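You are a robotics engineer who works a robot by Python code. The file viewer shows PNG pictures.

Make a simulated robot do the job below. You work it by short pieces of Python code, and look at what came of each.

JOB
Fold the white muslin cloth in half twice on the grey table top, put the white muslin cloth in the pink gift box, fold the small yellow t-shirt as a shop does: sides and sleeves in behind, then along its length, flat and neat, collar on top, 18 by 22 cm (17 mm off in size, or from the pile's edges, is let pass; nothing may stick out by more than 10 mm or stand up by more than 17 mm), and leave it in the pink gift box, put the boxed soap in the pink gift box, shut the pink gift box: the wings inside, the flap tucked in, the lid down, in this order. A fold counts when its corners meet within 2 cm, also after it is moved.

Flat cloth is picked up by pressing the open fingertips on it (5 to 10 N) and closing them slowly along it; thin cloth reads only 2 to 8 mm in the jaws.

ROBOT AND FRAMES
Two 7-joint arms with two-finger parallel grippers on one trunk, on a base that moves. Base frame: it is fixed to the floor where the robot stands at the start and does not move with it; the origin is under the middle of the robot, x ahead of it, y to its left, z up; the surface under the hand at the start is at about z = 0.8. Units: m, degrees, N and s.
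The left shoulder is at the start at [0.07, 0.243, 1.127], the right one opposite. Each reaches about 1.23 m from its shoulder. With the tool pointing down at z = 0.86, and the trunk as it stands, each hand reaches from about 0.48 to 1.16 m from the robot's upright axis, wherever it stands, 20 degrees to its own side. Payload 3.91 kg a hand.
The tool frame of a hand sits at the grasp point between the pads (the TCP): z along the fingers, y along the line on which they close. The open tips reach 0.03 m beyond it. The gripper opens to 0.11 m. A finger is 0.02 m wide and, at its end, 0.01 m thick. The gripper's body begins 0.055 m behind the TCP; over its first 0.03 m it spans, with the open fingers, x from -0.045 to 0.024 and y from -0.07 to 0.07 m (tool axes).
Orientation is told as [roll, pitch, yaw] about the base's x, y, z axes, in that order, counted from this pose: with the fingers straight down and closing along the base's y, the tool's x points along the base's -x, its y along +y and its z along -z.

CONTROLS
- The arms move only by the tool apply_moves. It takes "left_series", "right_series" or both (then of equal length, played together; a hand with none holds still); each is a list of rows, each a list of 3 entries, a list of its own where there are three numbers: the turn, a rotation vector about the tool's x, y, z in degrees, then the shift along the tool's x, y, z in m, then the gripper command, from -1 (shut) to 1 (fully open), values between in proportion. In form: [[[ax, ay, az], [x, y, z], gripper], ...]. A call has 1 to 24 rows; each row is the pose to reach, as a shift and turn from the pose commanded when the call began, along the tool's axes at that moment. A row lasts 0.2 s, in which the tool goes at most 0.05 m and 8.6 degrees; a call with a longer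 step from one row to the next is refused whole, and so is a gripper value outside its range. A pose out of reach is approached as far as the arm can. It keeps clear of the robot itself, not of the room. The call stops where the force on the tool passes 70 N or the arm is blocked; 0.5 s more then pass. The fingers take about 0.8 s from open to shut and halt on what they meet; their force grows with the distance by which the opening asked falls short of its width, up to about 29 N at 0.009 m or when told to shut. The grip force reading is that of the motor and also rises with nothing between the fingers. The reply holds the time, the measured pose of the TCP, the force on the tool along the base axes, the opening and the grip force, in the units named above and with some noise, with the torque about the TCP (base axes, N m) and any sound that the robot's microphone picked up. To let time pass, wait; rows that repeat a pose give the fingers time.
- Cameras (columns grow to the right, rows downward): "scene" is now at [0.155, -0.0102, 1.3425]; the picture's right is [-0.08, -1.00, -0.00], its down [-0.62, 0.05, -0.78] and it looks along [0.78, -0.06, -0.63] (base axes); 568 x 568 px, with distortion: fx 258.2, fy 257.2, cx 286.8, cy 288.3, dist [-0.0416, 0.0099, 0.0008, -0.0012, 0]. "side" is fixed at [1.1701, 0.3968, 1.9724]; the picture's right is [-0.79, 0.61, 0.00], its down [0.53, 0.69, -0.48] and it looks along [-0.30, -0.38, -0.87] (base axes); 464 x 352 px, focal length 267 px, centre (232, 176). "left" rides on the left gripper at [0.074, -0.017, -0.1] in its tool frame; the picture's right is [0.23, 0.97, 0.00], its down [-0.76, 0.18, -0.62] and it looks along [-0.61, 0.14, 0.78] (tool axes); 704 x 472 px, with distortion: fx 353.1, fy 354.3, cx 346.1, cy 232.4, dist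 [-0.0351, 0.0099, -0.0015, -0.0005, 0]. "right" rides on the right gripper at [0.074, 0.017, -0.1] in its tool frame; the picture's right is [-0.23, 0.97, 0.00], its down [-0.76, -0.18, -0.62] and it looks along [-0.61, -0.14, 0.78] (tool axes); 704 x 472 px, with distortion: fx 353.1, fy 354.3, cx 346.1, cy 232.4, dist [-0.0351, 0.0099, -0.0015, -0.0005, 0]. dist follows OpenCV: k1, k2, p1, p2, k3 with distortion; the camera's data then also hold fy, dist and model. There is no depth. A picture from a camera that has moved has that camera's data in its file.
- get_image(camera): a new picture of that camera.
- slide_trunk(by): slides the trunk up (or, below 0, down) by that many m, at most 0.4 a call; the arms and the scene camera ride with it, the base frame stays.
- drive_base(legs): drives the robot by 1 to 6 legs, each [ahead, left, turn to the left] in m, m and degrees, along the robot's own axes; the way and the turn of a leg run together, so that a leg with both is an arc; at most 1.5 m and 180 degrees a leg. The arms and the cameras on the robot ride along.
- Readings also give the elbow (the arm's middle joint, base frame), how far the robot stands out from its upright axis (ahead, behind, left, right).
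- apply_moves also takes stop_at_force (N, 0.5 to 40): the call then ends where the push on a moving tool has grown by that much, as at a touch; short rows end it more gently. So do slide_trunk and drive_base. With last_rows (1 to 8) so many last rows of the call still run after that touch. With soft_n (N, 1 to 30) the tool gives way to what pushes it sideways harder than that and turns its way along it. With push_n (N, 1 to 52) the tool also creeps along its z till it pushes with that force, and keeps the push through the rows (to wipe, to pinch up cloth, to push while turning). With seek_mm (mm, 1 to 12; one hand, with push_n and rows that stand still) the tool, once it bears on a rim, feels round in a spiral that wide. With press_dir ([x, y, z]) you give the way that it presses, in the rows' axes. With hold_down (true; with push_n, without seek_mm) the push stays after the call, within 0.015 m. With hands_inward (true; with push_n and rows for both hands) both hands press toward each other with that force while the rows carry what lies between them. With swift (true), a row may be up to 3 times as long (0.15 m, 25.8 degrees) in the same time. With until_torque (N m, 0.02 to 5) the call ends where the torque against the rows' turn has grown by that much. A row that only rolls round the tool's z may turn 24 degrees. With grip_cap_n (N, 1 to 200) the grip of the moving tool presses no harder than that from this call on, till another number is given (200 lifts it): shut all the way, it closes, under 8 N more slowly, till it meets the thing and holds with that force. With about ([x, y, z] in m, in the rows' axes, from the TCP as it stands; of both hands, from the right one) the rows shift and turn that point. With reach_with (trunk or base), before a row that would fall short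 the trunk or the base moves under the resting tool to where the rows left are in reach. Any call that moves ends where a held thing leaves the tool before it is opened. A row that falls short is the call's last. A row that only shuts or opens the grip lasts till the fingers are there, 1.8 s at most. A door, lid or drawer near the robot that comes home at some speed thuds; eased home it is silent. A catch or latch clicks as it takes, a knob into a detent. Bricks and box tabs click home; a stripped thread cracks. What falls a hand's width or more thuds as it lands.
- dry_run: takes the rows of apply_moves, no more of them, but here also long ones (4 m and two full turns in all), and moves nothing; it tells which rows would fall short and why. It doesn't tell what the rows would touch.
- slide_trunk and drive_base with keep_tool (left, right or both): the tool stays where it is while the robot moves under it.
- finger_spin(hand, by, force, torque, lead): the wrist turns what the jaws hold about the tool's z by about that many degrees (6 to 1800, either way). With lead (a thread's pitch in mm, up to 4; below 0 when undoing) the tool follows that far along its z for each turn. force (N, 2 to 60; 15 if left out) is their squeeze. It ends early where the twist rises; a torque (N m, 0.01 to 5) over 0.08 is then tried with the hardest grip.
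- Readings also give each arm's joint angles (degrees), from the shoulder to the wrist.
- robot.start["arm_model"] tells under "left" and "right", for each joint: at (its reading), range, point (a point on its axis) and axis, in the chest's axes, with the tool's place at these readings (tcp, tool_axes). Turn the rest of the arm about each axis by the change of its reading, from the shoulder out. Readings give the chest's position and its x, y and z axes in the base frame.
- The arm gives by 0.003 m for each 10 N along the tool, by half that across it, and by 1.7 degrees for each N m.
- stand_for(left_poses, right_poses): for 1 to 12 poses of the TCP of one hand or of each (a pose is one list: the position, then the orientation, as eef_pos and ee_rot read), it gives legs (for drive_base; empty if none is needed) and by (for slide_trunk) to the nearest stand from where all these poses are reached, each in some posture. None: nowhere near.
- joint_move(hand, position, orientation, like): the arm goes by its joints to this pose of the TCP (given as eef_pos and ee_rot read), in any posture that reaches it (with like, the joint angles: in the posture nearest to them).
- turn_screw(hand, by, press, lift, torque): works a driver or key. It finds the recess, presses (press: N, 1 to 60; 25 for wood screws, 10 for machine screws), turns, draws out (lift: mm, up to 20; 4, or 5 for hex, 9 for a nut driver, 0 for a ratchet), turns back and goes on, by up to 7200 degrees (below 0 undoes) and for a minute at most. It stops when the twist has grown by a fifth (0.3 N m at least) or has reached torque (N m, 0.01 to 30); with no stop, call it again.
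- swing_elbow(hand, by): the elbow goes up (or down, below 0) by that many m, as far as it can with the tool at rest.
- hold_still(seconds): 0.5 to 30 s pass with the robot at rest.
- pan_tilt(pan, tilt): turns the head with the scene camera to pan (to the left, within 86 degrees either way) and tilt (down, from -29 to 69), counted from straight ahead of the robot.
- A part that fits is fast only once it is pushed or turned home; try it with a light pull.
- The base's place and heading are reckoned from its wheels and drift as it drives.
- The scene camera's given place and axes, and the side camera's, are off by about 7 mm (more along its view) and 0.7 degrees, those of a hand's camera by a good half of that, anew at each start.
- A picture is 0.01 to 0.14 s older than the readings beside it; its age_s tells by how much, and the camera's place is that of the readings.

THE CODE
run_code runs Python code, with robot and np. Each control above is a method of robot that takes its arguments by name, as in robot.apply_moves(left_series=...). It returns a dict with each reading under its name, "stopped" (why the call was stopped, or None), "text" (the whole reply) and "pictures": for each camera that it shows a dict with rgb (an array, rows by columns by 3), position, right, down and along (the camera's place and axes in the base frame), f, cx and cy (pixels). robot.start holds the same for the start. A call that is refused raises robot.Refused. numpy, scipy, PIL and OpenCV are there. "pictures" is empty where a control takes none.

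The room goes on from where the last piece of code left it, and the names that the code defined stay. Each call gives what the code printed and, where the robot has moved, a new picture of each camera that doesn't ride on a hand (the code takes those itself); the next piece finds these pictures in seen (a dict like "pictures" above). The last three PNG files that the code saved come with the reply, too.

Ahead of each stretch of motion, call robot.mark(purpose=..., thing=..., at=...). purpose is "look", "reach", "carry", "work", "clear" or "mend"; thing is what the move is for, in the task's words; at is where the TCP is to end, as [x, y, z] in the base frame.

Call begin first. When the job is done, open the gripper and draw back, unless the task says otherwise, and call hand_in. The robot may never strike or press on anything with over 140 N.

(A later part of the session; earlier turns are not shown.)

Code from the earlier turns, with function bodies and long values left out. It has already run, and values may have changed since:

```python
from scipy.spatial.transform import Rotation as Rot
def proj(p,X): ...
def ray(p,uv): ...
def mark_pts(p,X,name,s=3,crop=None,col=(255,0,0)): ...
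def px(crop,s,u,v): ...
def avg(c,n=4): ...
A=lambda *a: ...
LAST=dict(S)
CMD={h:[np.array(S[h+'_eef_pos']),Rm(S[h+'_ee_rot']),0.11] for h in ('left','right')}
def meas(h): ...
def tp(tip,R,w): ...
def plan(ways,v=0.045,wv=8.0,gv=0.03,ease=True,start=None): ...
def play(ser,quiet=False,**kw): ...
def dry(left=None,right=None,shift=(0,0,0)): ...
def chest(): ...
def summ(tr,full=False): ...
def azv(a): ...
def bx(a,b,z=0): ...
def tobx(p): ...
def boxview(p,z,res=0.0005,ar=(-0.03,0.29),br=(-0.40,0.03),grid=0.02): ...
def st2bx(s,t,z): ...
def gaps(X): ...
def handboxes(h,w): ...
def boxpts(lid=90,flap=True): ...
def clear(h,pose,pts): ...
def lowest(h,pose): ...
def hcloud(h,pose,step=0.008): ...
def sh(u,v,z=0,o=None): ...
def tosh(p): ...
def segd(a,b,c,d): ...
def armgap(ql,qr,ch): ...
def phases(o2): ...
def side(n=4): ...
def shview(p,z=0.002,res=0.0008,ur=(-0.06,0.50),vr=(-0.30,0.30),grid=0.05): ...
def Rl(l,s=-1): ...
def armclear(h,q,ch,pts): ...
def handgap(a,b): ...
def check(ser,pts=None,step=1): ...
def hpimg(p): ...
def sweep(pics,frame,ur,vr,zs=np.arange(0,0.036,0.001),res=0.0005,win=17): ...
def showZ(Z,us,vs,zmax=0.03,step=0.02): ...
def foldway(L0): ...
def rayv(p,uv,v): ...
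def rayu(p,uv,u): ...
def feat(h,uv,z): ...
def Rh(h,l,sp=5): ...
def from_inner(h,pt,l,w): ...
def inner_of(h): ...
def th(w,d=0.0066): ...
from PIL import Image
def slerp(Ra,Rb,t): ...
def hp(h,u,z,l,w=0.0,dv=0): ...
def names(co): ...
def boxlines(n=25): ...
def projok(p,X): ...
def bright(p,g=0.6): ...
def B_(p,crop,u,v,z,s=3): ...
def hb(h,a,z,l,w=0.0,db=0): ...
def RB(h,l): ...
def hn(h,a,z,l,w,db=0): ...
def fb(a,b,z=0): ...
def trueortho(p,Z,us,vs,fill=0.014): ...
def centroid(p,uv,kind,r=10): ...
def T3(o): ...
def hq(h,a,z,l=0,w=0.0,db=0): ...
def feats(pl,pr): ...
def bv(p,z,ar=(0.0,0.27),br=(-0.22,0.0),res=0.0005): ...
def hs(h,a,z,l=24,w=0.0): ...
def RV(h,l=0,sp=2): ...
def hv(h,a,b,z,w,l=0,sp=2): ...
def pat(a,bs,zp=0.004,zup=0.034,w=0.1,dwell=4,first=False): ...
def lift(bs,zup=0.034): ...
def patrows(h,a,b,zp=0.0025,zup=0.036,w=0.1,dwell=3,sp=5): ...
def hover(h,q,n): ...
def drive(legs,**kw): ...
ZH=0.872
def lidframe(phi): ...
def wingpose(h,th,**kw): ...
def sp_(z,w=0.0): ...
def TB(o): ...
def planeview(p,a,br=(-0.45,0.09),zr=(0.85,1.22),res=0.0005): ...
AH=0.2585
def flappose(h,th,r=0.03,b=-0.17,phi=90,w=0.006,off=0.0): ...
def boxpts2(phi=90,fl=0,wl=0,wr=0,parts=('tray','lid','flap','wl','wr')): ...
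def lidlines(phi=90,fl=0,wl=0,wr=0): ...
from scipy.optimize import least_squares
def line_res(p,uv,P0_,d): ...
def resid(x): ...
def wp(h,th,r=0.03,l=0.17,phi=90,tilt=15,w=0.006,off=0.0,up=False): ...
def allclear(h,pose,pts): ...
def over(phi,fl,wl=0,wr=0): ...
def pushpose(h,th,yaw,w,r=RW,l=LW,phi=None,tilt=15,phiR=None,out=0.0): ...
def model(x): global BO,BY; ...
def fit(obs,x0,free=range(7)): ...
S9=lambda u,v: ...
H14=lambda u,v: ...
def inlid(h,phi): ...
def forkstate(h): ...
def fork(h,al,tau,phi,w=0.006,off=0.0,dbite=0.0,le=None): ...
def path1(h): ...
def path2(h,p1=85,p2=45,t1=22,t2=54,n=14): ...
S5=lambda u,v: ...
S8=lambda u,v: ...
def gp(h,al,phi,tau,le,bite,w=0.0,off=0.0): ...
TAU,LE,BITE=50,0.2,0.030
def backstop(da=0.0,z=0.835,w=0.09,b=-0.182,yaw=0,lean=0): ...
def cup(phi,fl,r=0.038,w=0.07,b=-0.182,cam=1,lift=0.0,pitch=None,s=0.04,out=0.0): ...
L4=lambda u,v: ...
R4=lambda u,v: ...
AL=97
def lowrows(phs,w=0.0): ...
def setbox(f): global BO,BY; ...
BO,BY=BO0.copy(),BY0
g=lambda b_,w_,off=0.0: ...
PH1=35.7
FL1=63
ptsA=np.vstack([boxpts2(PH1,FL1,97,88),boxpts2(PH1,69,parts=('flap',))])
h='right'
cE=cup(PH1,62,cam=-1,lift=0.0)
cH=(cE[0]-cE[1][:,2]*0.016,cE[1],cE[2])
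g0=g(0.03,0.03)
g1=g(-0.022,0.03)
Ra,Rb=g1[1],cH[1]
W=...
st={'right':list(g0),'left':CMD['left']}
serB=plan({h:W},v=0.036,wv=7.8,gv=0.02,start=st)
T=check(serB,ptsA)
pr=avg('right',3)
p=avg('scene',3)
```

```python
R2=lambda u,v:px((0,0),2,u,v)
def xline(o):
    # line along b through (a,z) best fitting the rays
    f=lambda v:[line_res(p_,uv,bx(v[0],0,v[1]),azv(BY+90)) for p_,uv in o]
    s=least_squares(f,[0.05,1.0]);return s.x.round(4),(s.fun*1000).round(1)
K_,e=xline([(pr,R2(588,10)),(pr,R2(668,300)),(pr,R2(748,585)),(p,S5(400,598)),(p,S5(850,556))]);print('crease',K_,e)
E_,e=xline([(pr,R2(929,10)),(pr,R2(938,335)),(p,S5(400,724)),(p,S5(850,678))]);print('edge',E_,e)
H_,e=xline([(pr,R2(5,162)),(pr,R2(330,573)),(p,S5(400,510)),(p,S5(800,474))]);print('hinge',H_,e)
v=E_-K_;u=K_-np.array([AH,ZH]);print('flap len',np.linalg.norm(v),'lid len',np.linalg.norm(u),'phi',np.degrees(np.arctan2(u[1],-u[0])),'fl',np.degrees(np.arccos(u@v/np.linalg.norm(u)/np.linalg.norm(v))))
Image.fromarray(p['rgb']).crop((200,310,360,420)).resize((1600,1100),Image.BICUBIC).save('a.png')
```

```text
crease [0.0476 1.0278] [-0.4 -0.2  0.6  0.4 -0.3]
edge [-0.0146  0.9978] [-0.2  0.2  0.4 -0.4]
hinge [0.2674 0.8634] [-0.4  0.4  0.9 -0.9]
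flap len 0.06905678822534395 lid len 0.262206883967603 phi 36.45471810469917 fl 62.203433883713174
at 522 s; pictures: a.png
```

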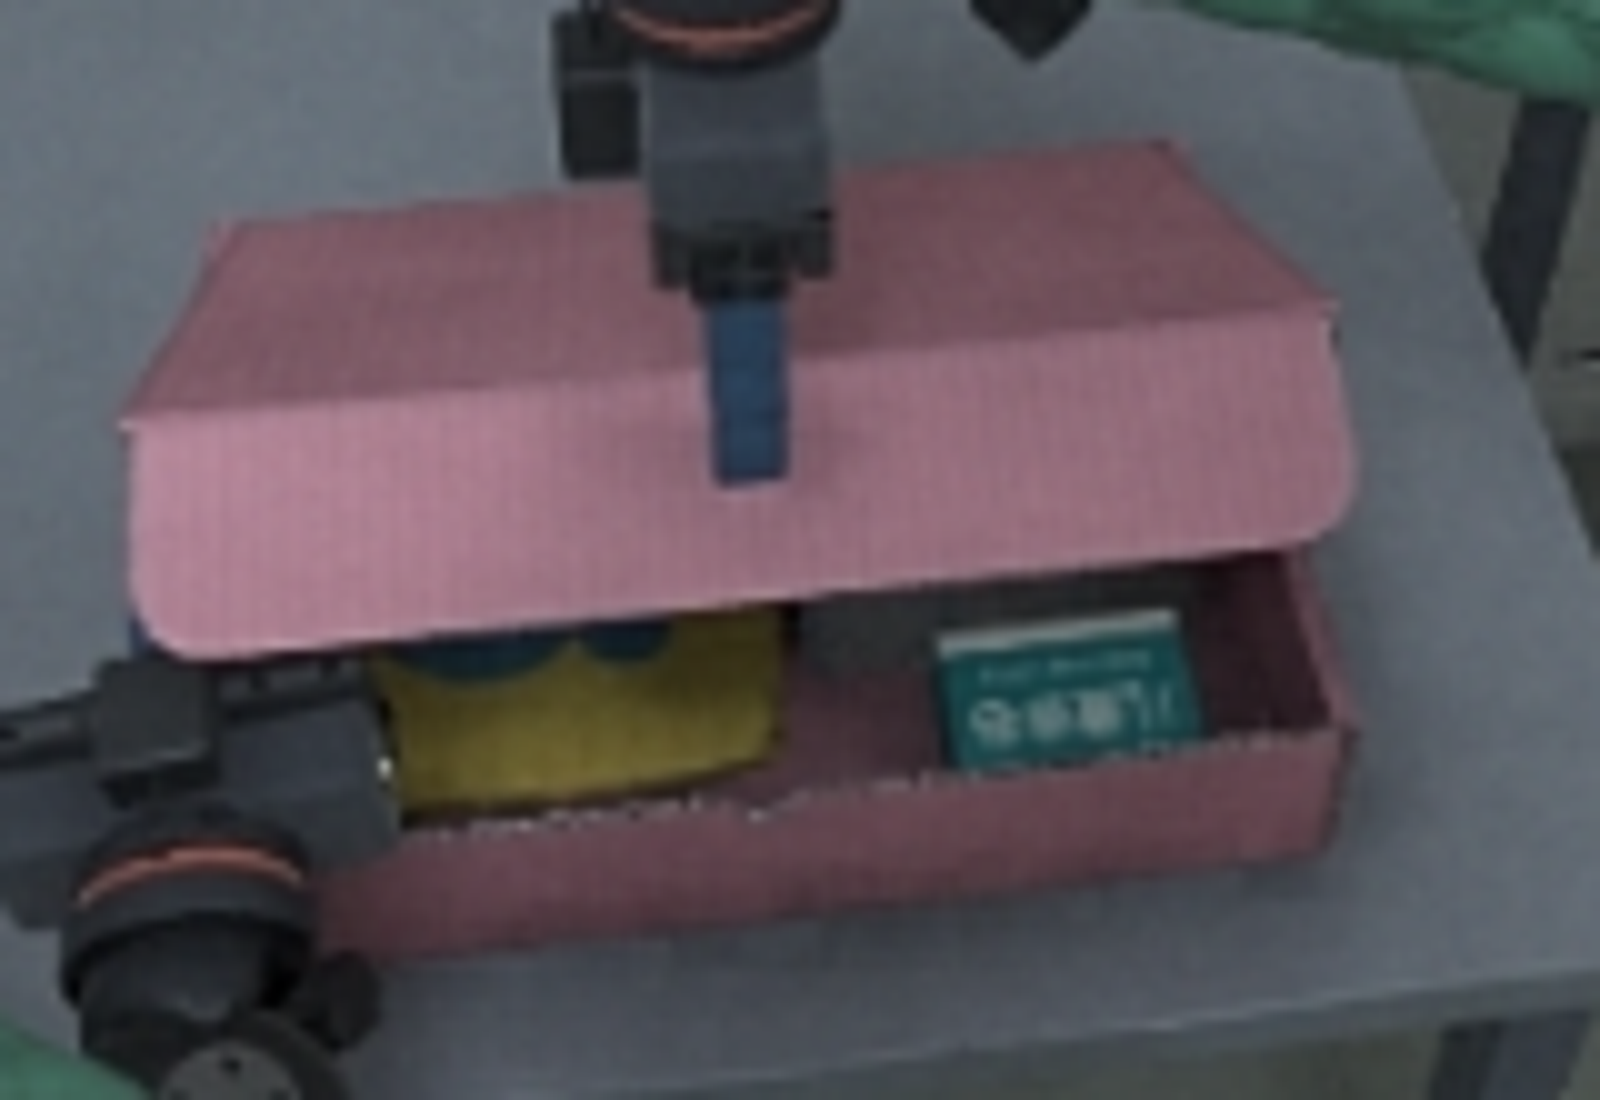

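```python
PH1=36.2;FL1=62
h='left'
gl=lambda b_,w_:gp(h,AL,37,TAU,LE,b_,w=w_)
g0=gl(0.03,0.03);g1=gl(-0.024,0.03)
bE=backstop(da=0.001,z=0.84,w=0.08);bH=backstop(da=0.012,z=0.895,w=0.08)
Ra,Rb=g1[1],bE[1]
W=[g1,tp(bx(0.02,0.05,0.955),slerp(Ra,Rb,0.12),0.04),tp(bx(0.09,0.105,0.975),slerp(Ra,Rb,0.45),0.055),tp(bx(0.225,0.055,0.97),slerp(Ra,Rb,0.82),0.07),tp(bx(0.295,-0.09,0.935),Rb,0.08),bH]
st={'left':list(g0),'right':CMD['right']}
SL=[gl(0.03,0.016),g0]+plan({h:W},v=0.042,wv=7.8,gv=0.02,start=st)[h]
n=len(SL);print(n)
phs=np.interp(np.arange(n),[0,7,8,n-6,n-1],[35.8,35.8,35.4,25,25])
SR=[cup(ph,FL1,cam=-1) for ph in phs]
serC={'left':SL,'right':SR}
T=check(serC)
print([(i,round(phs[i]),clear('left',q,np.vstack([boxpts2(phs[i],FL1,88,88),boxpts2(phs[i],66,parts=('flap',))]))) for i,q in enumerate(SL)])
print(summ(T['left'][::3],True))
print([round(armgap(a[0],b[0],chest()),3) for a,b in zip(T['left'],T['right'])])
print(dry(left=SL[2::2]+[bE],right=SR[2::2]+[SR[-1]]))
# later rows
SR2=[cup(ph,f,cam=-1) for ph,f in [(25,62),(23,80),(21,97),(19.5,113),(15,113),(11.5,113)]]
T2=check({'left':[bH]+[bE]*5,'right':SR2})
```

```text
21
left maxerr 0.000 minmargin 12 qend [ 70.  19. -88.  73.  73. -80.  58.] low ('cam', 0.037) 
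right maxerr 0.000 minmargin 25 qend [ 74.  32. -97. 116.  66. -81.  -5.] low ('body', 0.2412) 
rows 21 armgap 0.193 handgap 0.092
[(0, 36, ('f+', -0.0024)), (1, 36, ('body', 0.0006)), (2, 36, ('f+', 0.003)), (3, 36, ('f+', 0.0124)), (4, 36, ('f-', 0.0098)), (5, 36, ('f-', 0.028)), (6, 36, ('body', 0.0306)), (7, 36, ('body', 0.0319)), (8, 35, ('body', 0.0407)), (9, 34, ('body', 0.0394)), (10, 32, ('body', 0.0386)), (11, 31, ('cam', 0.0514)), (12, 29, ('f-', 0.0586)), (13, 28, ('f-', 0.0665)), (14, 26, ('f-', 0.0741)), (15, 25, ('f-', 0.0768)), (16, 25, ('f+', 0.0745)), (17, 25, ('f-', 0.068)), (18, 25, ('f+', 0.0544)), (19, 25, ('f+', 0.0368)), (20, 25, ('f-', 0.0275))]
maxerr 0.000 minmargin 12
   [ 36.  45. -86. 117. -54. -84. 108.] e0.000 m27 elb [ 0.43 -0.15  1.07]
   [ 10.  42. -61. 122. -62. -71.  97.] e0.000 m22 elb [ 0.28 -0.17  0.98]
   [  4.  51. -45. 132. -29. -67.  80.] e0.000 m12 elb [ 0.24 -0.11  1.04]
   [ 19.  53. -42. 128.  11. -74.  64.] e0.000 m16 elb [ 0.32 -0.1   1.07]
   [ 44.  47. -56. 110.  42. -84.  56.] e0.000 m31 elb [ 0.48 -0.14  1.13]
   [ 64.  36. -77.  90.  63. -83.  55.] e0.000 m32 elb [ 0.6  -0.22  1.21]
   [ 70.  23. -87.  76.  74. -81.  55.] e0.000 m34 elb [ 0.67 -0.33  1.23]
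[np.float64(0.194), np.float64(0.194), np.float64(0.193), np.float64(0.202), np.float64(0.234), np.float64(0.256), np.float64(0.268), np.float64(0.28), np.float64(0.286), np.float64(0.284), np.float64(0.276), np.float64(0.265), np.float64(0.263), np.float64(0.273), np.float64(0.278), np.float64(0.284), np.float64(0.282), np.float64(0.275), np.float64(0.252), np.float64(0.228), np.float64(0.217)]
every row is in reach
left maxerr 0.000 minmargin 37 qend [ 65.  18. -87.  71.  69. -78.  57.] low ('body', 0.124) 
right maxerr 0.000 minmargin 26 qend [ 63.  33. -95. 117.  41. -82.  -3.] low ('body', 0.153) 
rows 6 armgap 0.205 handgap 0.08
at 522 s; pictures: scene, side
```

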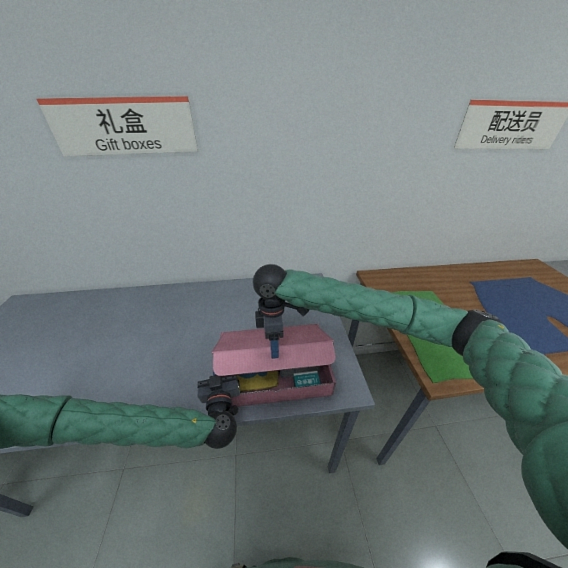

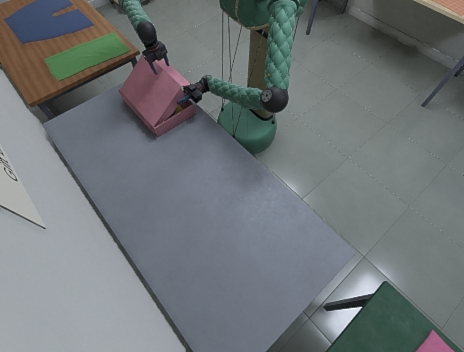

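```python
g1=gl(-0.032,0.03)
W=[g1,tp(bx(0.012,0.052,0.95),slerp(Ra,Rb,0.12),0.04)]+W[2:]
SL=[gl(0.03,0.016),g0]+plan({'left':W},v=0.042,wv=7.8,gv=0.02,start=st)['left']
n=len(SL)
phs=np.interp(np.arange(n),[0,7,8,n-5,n-1],[35.9,35.9,35.5,25,25])
SR=[cup(ph,FL1,cam=-1) for ph in phs]
print(n,[clear('left',q,np.vstack([boxpts2(phs[i],FL1,88,88),boxpts2(phs[i],66,parts=('flap',))]))[1] for i,q in enumerate(SL)])
c=cup(35.9,FL1,cam=-1)
robot.mark(purpose='reach',thing='lid and flap of the pink gift box',at=[float(v) for v in c[0]])
r=play({'right':[(c[0]-c[1][:,2]*0.005,c[1],c[2]),c]})
if np.linalg.norm(LAST['right_contact_force'])<8:
    robot.mark(purpose='reach',thing='back wall of the pink gift box',at=[float(v) for v in bE[0]])
    r=play({'left':SL,'right':SR})
pl=avg('left',3);pr=avg('right',3);p=avg('scene',3)
over(25,FL1,88,88)
ps=side(4);mark_pts(ps,list(lidlines(25,FL1,88,88)),'a.png',s=8,crop=(95,30,235,150),col=(0,255,0))
```

```text
22 [-0.0024, 0.001, 0.003, 0.011, 0.0162, 0.0298, 0.039, 0.0328, 0.0369, 0.0424, 0.0343, 0.047, 0.0495, 0.0598, 0.0679, 0.0742, 0.0761, 0.074, 0.0667, 0.0535, 0.0364, 0.0275]
t 523.2 stopped None
left tip [ 0.7804 -0.5939  0.9431] rot [-120.4, -83.8, 126.0] err [ 0.  -0.2 -0.9] F [1.5, -0.7, -0.7] w 0.0028 gf 17.6 q [54.0, 44.2, -108.0, 117.6, -48.2, -94.8, 116.9]
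right tip [ 0.7419 -0.767   1.0054] rot [6.5, -0.1, 91.6] err [-0.1  1.3  0.5] F [-0.1, 0.0, 2.6] w 0.0688 gf 0.1 q [60.5, 29.8, -74.3, 111.6, 72.2, -100.6, -14.9]
right joints allow a turn about the tool's z of: [190.0, -160.0]
t 529.1 stopped None
left tip [ 0.9774 -0.7616  0.8956] rot [0.0, 0.0, 1.3] err [-0.   0.5  0.6] F [0.2, -0.5, -0.1] w 0.08 gf 0.0 q [77.7, 19.5, -101.1, 75.6, 81.7, -72.2, 60.7]
right tip [ 0.7207 -0.7694  0.9628] rot [-4.3, 0.2, 91.6] err [ 0.  -0.4  0.1] F [-1.7, -0.1, 2.4] w 0.069 gf 0.2 q [57.8, 31.7, -78.6, 117.7, 58.0, -96.0, -11.2]
left joints allow a turn about the tool's z of: [230.0, -110.0] | right joints allow a turn about the tool's z of: [200.0, -170.0]
at 529 s; pictures: scene, side, c.png, b.png, a.png
```

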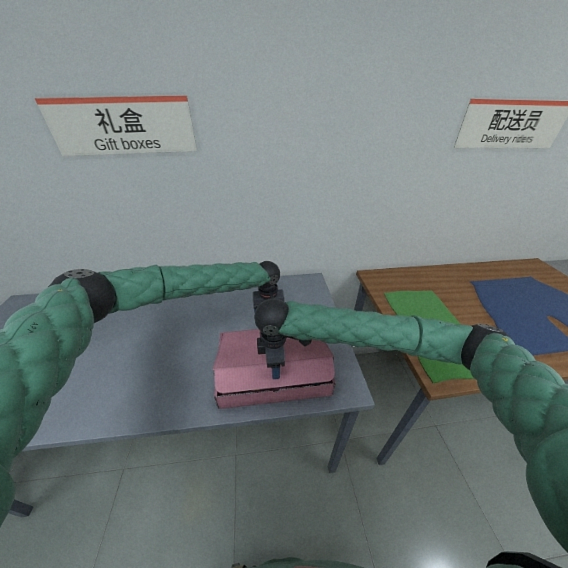

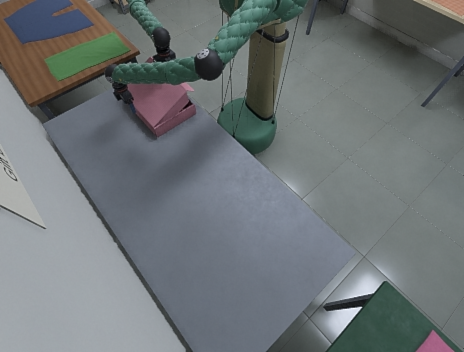

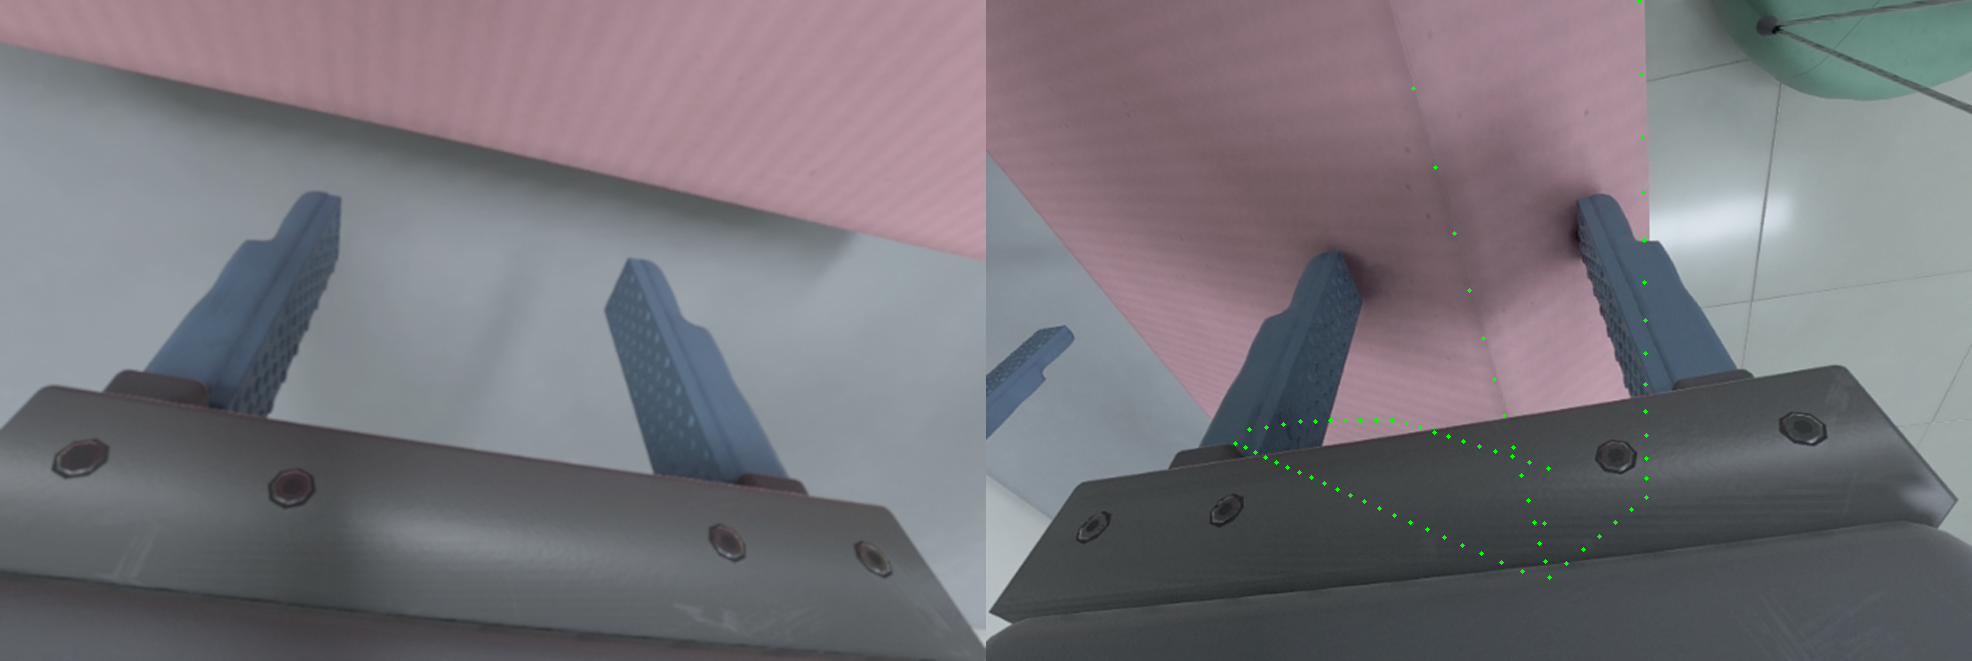

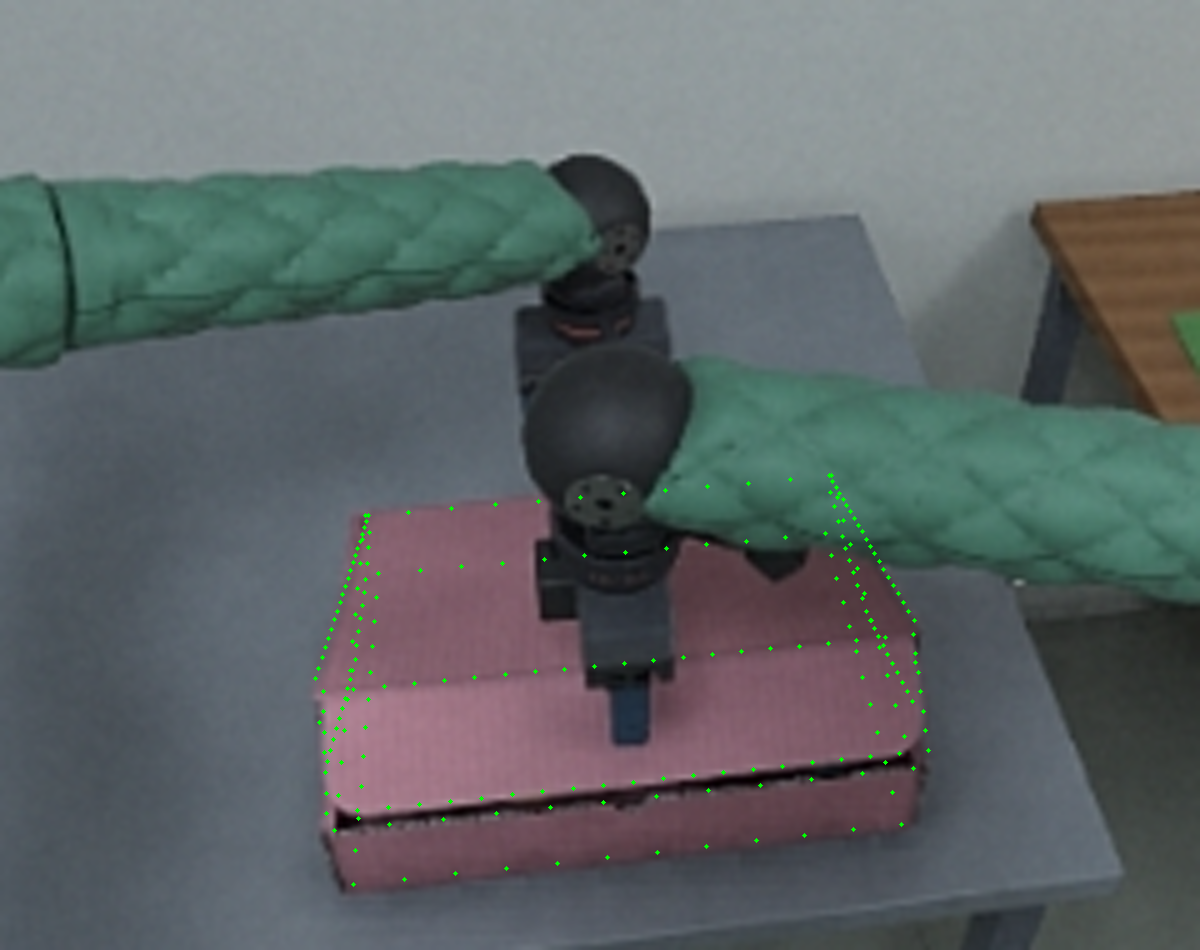

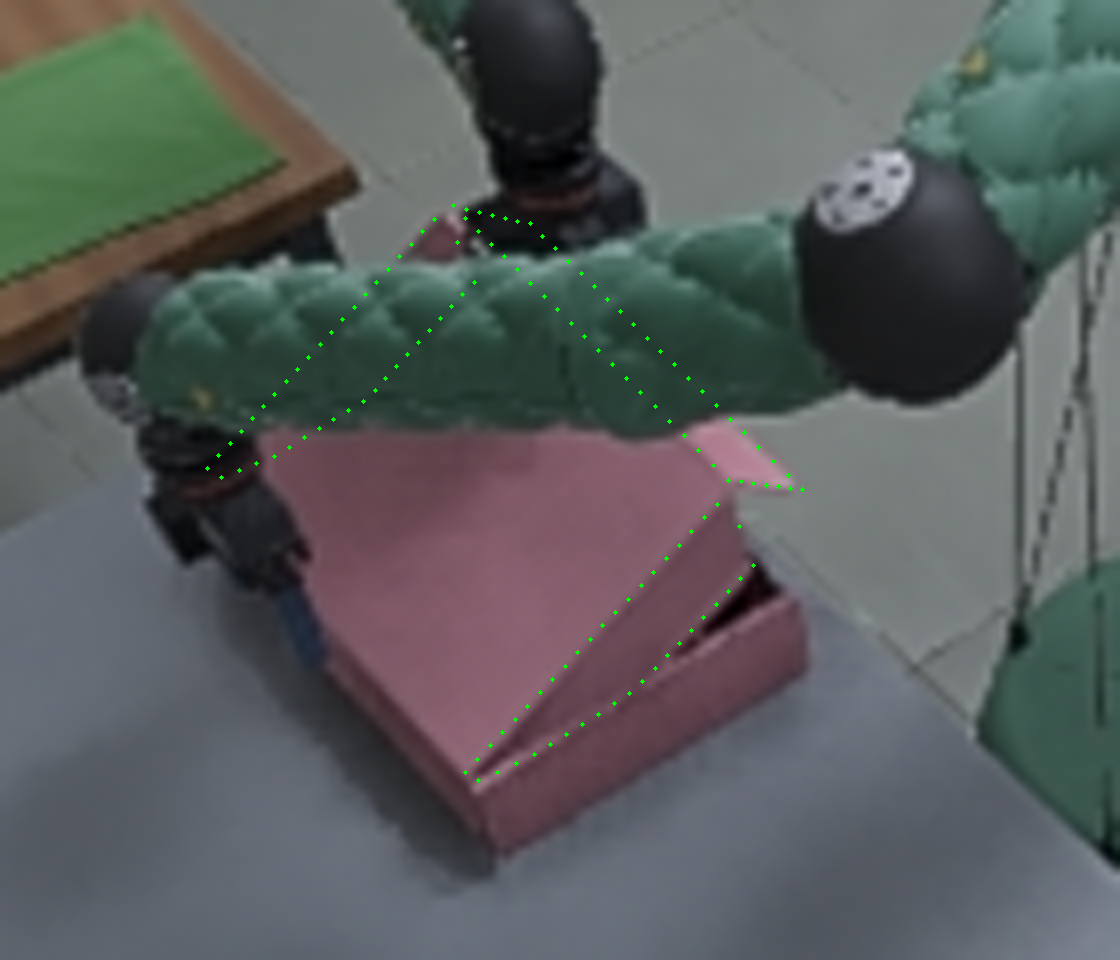

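```python
def atz(p_,uv,z):
    c,D=ray(p_,uv);D=D[0];return tobx(c+D*(z-c[2])/D[2]).round(4)
for uv in [(5,44),(490,150),(980,259)]: print(atz(pl,H14(*uv),0.8725))
for uv in [(2,152),(220,414)]: print(atz(pr,H14(*uv),0.8725))
print(xline([(pl,H14(5,44)),(pl,H14(490,150)),(pl,H14(980,259)),(pr,H14(2,152)),(pr,H14(220,414))]))
print(tobx(pl['position']),tobx(pr['position']))
# fingertip check in the left camera
pp,RR=meas('left');print([np.round(np.array(proj(pl,(pp+RR@A(sx*0.01,sy*0.04,0.03))[None]))*1.4) for sy in (-1,1) for sx in (1,-1)])
for ph,f in [(25,62),(24,72),(23,82),(22,92),(21,101),(20,108),(19.5,113),(15,113),(11.5,113)]:
    q=cup(ph,f,cam=-1);print(ph,f,cup.info)
```

```text
[ 0.2613 -0.3175  0.8725]
[ 0.2607 -0.1848  0.8725]
[ 0.2581 -0.0088  0.8725]
[ 0.2623 -0.2294  0.8725]
[ 0.2603 -0.0356  0.8725]
(array([0.2595, 0.874 ]), array([-1.2, -0.6,  1.8, -0.6,  0.6]))
[ 0.21192679 -0.19716606  1.01920075] [-0.00226858 -0.25506383  1.0905744 ]
[array([[345., 196.]]), array([[341., 259.]]), array([[626., 256.]]), array([[601., 310.]])]
25 62 {'s': np.float64(0.0421), 'pitch': np.float64(85.7), 'low': array([-0.0083, -0.182 ,  0.9601]), 'up': array([ 0.0615, -0.182 ,  0.9653])}
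24 72 {'s': np.float64(0.0464), 'pitch': np.float64(82.1), 'low': array([-0.0054, -0.182 ,  0.9504]), 'up': array([ 0.0639, -0.182 ,  0.9601])}
23 82 {'s': np.float64(0.0517), 'pitch': np.float64(79.4), 'low': array([-0.0015, -0.182 ,  0.9417]), 'up': array([ 0.0673, -0.182 ,  0.9546])}
22 92 {'s': np.float64(0.0579), 'pitch': np.float64(77.8), 'low': array([ 0.0032, -0.182 ,  0.9341]), 'up': array([ 0.0716, -0.182 ,  0.9489])}
21 101 {'s': np.float64(0.0642), 'pitch': np.float64(77.3), 'low': array([ 0.0079, -0.182 ,  0.928 ]), 'up': array([ 0.0762, -0.182 ,  0.9434])}
20 108 {'s': np.float64(0.0694), 'pitch': np.float64(77.3), 'low': array([ 0.0116, -0.182 ,  0.923 ]), 'up': array([ 0.0798, -0.182 ,  0.9384])}
19.5 113 {'s': np.float64(0.0732), 'pitch': np.float64(77.8), 'low': array([ 0.0144, -0.182 ,  0.9208]), 'up': array([ 0.0829, -0.182 ,  0.9356])}
15 113 {'s': np.float64(0.0732), 'pitch': np.float64(73.3), 'low': array([ 0.0114, -0.182 ,  0.9015]), 'up': array([ 0.0784, -0.182 ,  0.9216])}
11.5 113 {'s': np.float64(0.0732), 'pitch': np.float64(69.8), 'low': array([ 0.01  , -0.182 ,  0.8863]), 'up': array([ 0.0757, -0.182 ,  0.9105])}
at 529 s; pictures: none, as the robot has not moved
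```

```python
cR=bx(0.2605,-0.182,0);BO=cR+Rot.from_euler('z',0.45,degrees=True).as_matrix()@(BO-cR);BY=BY+0.45
SL=[backstop(da=d_,z=z_,w=0.08) for d_,z_ in [(0.009,0.877),(0.005,0.856),(0.002,0.844),(0,0.84)]]
SR=[tuple(CMD['right'])]*4+[cup(ph,f,cam=-1) for ph,f in [(24.6,66),(24,73),(23.2,81),(22.3,89),(21.4,97),(20.5,104),(19.7,109),(19.2,112)]]
SL=SL+[SL[-1]]*(len(SR)-len(SL))
T=check({'left':SL,'right':SR})
print(clear('left',SL[-1],boxpts2(25,62,88,88)))
robot.mark(purpose='work',thing='flap of the pink gift box',at=[float(v) for v in SR[-1][0]])
r=play({'left':SL,'right':SR})
pl=avg('left',3);pr=avg('right',3);p=avg('scene',3)
over(19.2,108,88,88)
ps=side(4);mark_pts(ps,list(lidlines(19.2,108,88,88)),'a.png',s=8,crop=(95,30,235,150),col=(0,255,0))
```

```text
left maxerr 0.000 minmargin 37 qend [ 65.  18. -87.  72.  69. -78.  58.] low ('body', 0.124) 
right maxerr 0.000 minmargin 26 qend [ 68.  33. -96. 116.  53. -81.  -5.] low ('body', 0.1937) 
rows 12 armgap 0.204 handgap 0.081
('f+', 0.003)
t 531.8 stopped None
left tip [ 0.9671 -0.7615  0.8406] rot [0.0, 0.0, 1.9] err [1.7 0.8 0.6] F [6.3, 0.1, 0.7] w 0.08 gf 0.0 q [74.4, 18.5, -102.2, 73.4, 79.5, -69.3, 61.1]
right tip [ 0.7397 -0.7705  0.9283] rot [-12.2, 0.1, 91.9] err [-1.7 -0.4  1.1] F [-7.6, 0.0, 3.5] w 0.07 gf 2.9 q [56.2, 32.2, -81.4, 117.0, 47.6, -91.2, -11.5]
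left joints allow a turn about the tool's z of: [230.0, -110.0] | right joints allow a turn about the tool's z of: [240.0, -190.0]
at 532 s; pictures: scene, side, c.png, b.png, a.png
```

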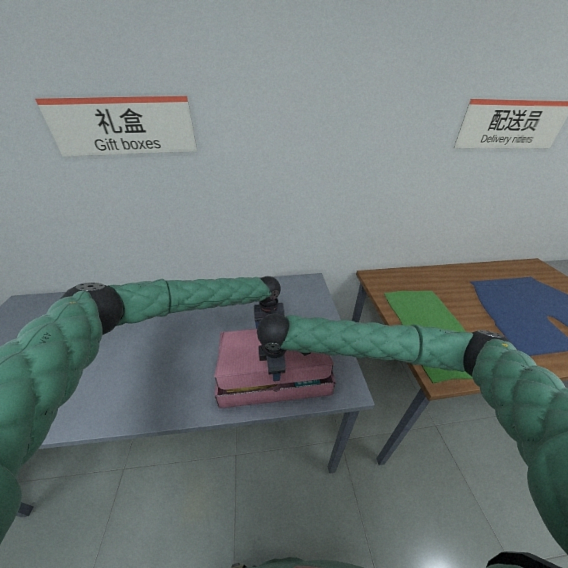

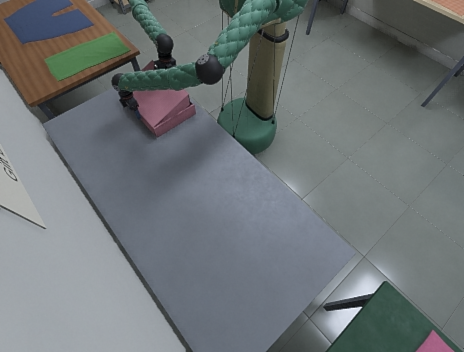

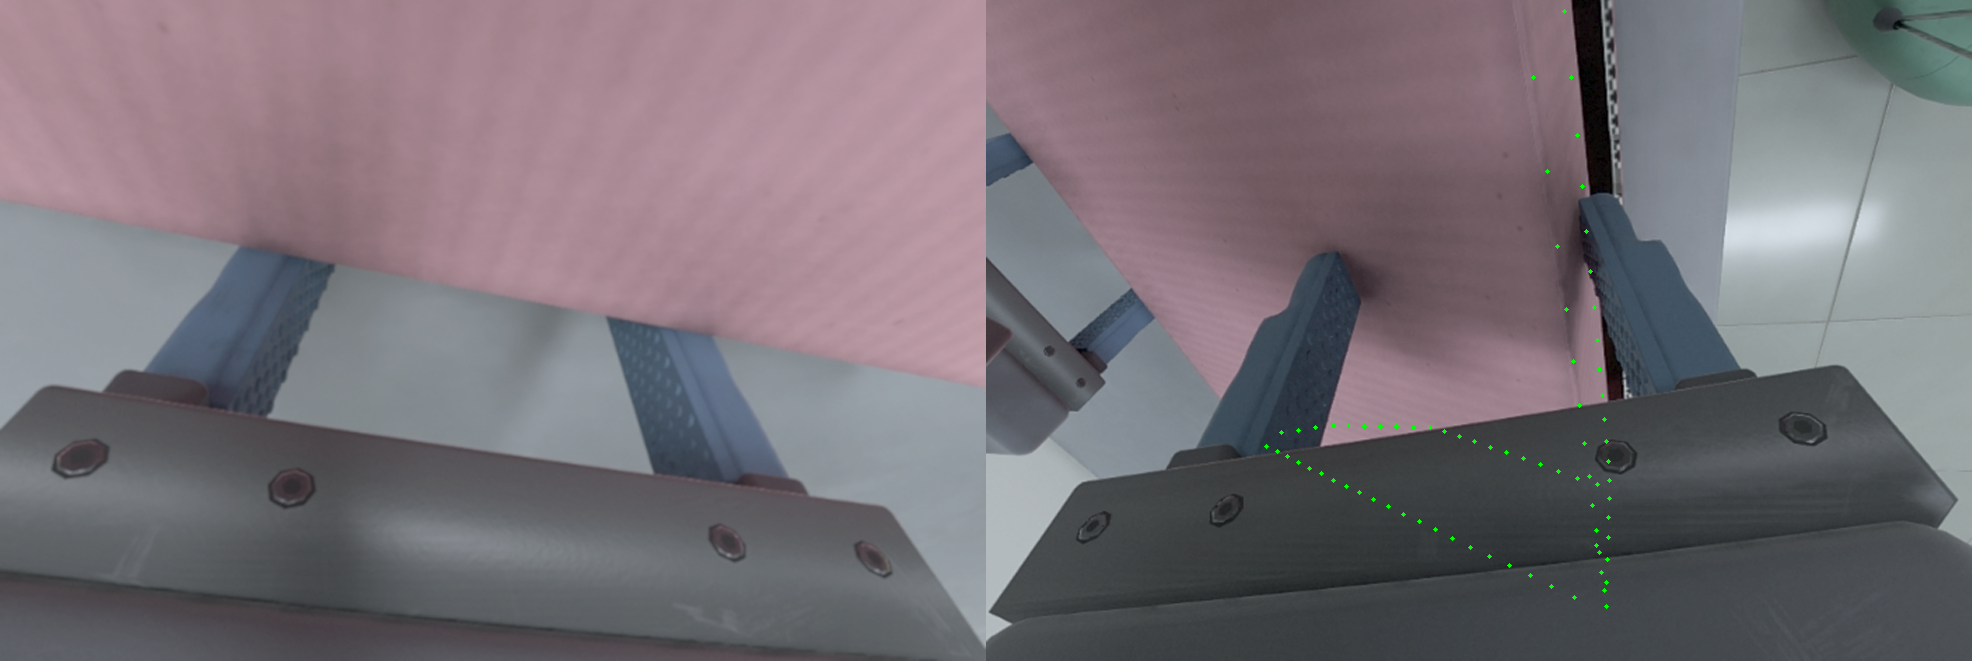

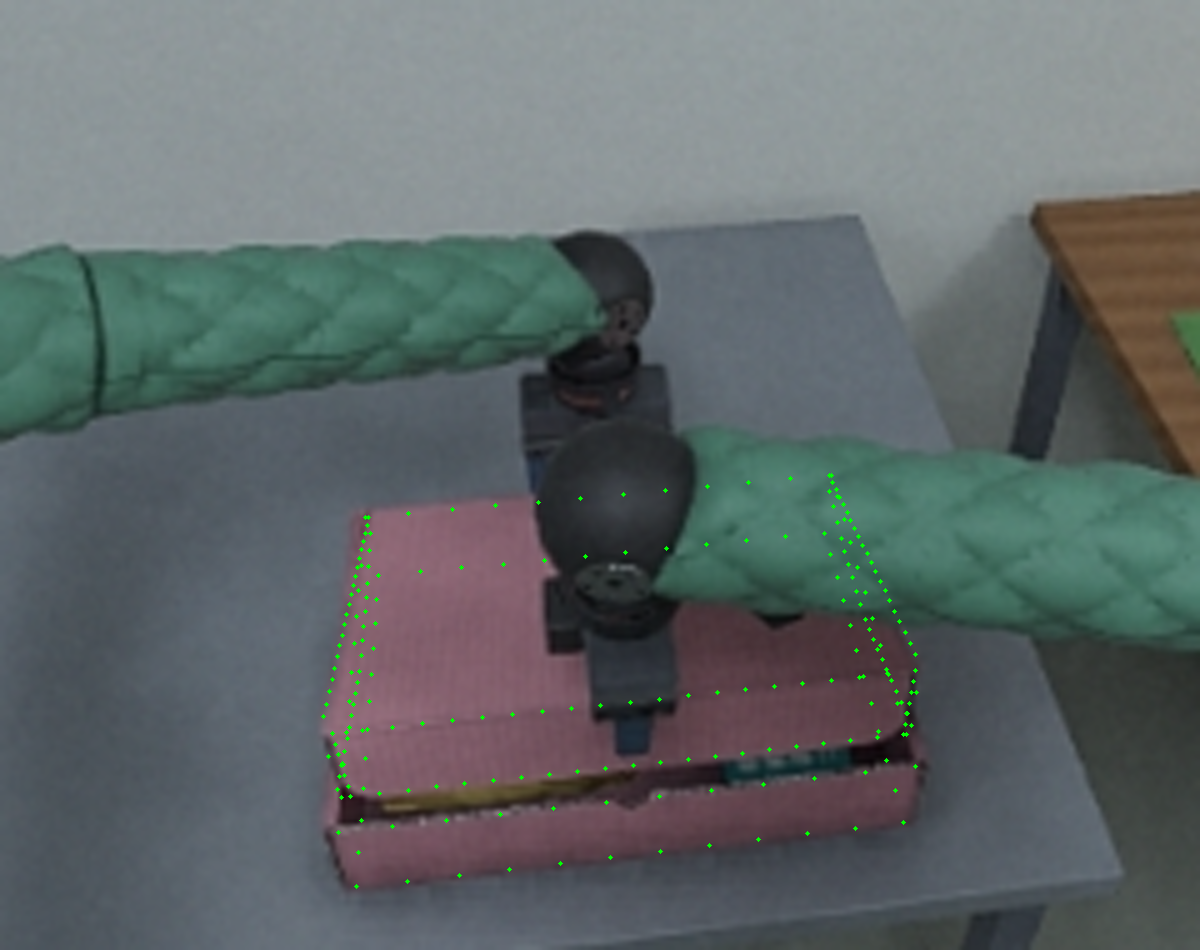

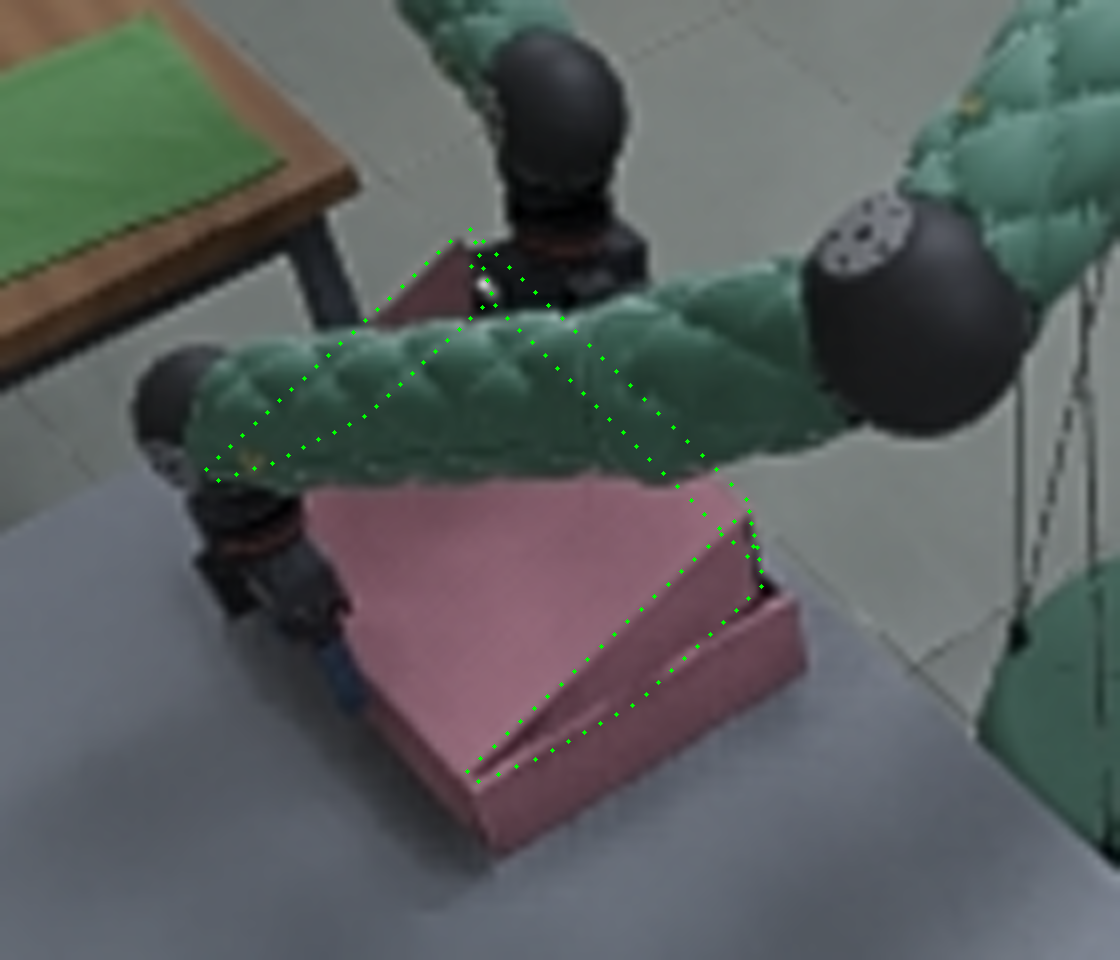

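```python
print('flap edge',xline([(pr,H14(1571-986,8)),(pr,H14(1588-986,190)),(pr,H14(1608-986,390)),(p,S5(420,795)),(p,S5(850,745))]))
print('wall inner',[atz(pr,H14(u-986,v),0.872) for u,v in [(1601,10),(1614,180)]])
S1=[cup(ph,112,cam=-1) for ph in (18.2,16.6,14.8,13,11.8)]
s0=cup.info['s'];pi0=cup.info['pitch'];print(cup.info)
S2=[]
for ph,w_,pi in [(11,0.078,pi0),(10.2,0.089,pi0+0.5),(9.4,0.10,pi0+1.5),(8.2,0.10,pi0+3),(6.5,0.10,pi0+4.5),(4.7,0.10,pi0+6),(3,0.10,pi0+7),(2,0.10,pi0+7.5)]:
    S2.append(cup(ph,0,cam=-1,pitch=pi,w=w_,s=s0));print(cup.info,clear('right',S2[-1],boxpts2(parts=('tray',))))
robot.mark(purpose='work',thing='flap and lid of the pink gift box',at=[float(v) for v in S2[-1][0]])
r=play({'right':S1})
pr1=avg('right',2)
if LAST['right_contact_force'][2]<7.5:
    r=play({'right':S2})
pl=avg('left',3);pr=avg('right',3);p=avg('scene',3)
over(2,92,90,90)
Image.fromarray(np.hstack([pr1['rgb'],pr['rgb']])).save('a.png')
```

```text
flap edge (array([0.0096, 0.8882]), array([-0.4, -0.4,  0.8,  0.5, -0.5]))
wall inner [array([ 0.0022, -0.2291,  0.872 ]), array([ 0.0014, -0.174 ,  0.872 ])]
{'s': np.float64(0.0724), 'pitch': np.float64(69.9), 'low': array([ 0.0094, -0.182 ,  0.8875]), 'up': array([ 0.0752, -0.182 ,  0.9116])}
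{'s': np.float64(0.0724), 'pitch': np.float64(69.9), 'low': array([ 0.0013, -0.182 ,  0.8823]), 'up': array([ 0.0746, -0.182 ,  0.9091])} ('f+', 0.0085)
{'s': np.float64(0.0724), 'pitch': np.float64(70.4), 'low': array([-0.0097, -0.182 ,  0.8766]), 'up': array([ 0.0741, -0.182 ,  0.9065])} ('f+', 0.009)
{'s': np.float64(0.0724), 'pitch': np.float64(71.4), 'low': array([-0.0211, -0.182 ,  0.872 ]), 'up': array([ 0.0736, -0.182 ,  0.9039])} ('f+', 0.0191)
{'s': np.float64(0.0724), 'pitch': np.float64(72.9), 'low': array([-0.0226, -0.182 ,  0.8706]), 'up': array([ 0.073, -0.182,  0.9  ])} ('f+', 0.0206)
{'s': np.float64(0.0724), 'pitch': np.float64(74.4), 'low': array([-0.0241, -0.182 ,  0.8676]), 'up': array([ 0.0723, -0.182 ,  0.8945])} ('f+', 0.0221)
{'s': np.float64(0.0724), 'pitch': np.float64(75.9), 'low': array([-0.0253, -0.182 ,  0.8643]), 'up': array([ 0.0716, -0.182 ,  0.8887])} ('f+', 0.0235)
{'s': np.float64(0.0724), 'pitch': np.float64(76.9), 'low': array([-0.0262, -0.182 ,  0.8605]), 'up': array([ 0.0712, -0.182 ,  0.8831])} ('f+', 0.0242)
{'s': np.float64(0.0724), 'pitch': np.float64(77.4), 'low': array([-0.0265, -0.182 ,  0.858 ]), 'up': array([ 0.0711, -0.182 ,  0.8798])} ('f+', 0.0246)
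t 533.3 stopped None
left tip [ 0.967  -0.7615  0.8407] rot [0.0, 0.0, 1.9] err [1.6 0.8 0.7] F [5.9, 0.1, 0.1] w 0.08 gf 0.1 q [74.4, 18.6, -102.2, 73.5, 79.5, -69.3, 61.2]
right tip [ 0.7346 -0.7708  0.8998] rot [-19.9, -0.1, 91.9] err [-1.6 -0.6  0.2] F [-6.8, -1.1, 2.5] w 0.07 gf 2.7 q [53.8, 33.0, -84.4, 118.5, 36.4, -88.1, -8.9]
right joints allow a turn about the tool's z of: [240.0, -210.0]
t 535.2 stopped None
left tip [ 0.9656 -0.7621  0.8402] rot [0.0, 0.0, 1.8] err [0.2 0.2 0.2] F [0.3, -0.4, 0.4] w 0.08 gf 0.0 q [74.4, 18.6, -102.2, 73.6, 79.4, -69.3, 61.2]
right tip [ 0.7166 -0.7715  0.8697] rot [-13.0, -0.1, 91.8] err [ 0.1 -0.7  0.7] F [0.3, -0.6, 3.0] w 0.1002 gf 0.8 q [52.1, 32.5, -84.2, 116.2, 41.6, -87.8, -10.4]
right joints allow a turn about the tool's z of: [240.0, -200.0]
at 535 s; pictures: scene, side, c.png, b.png, a.png
```

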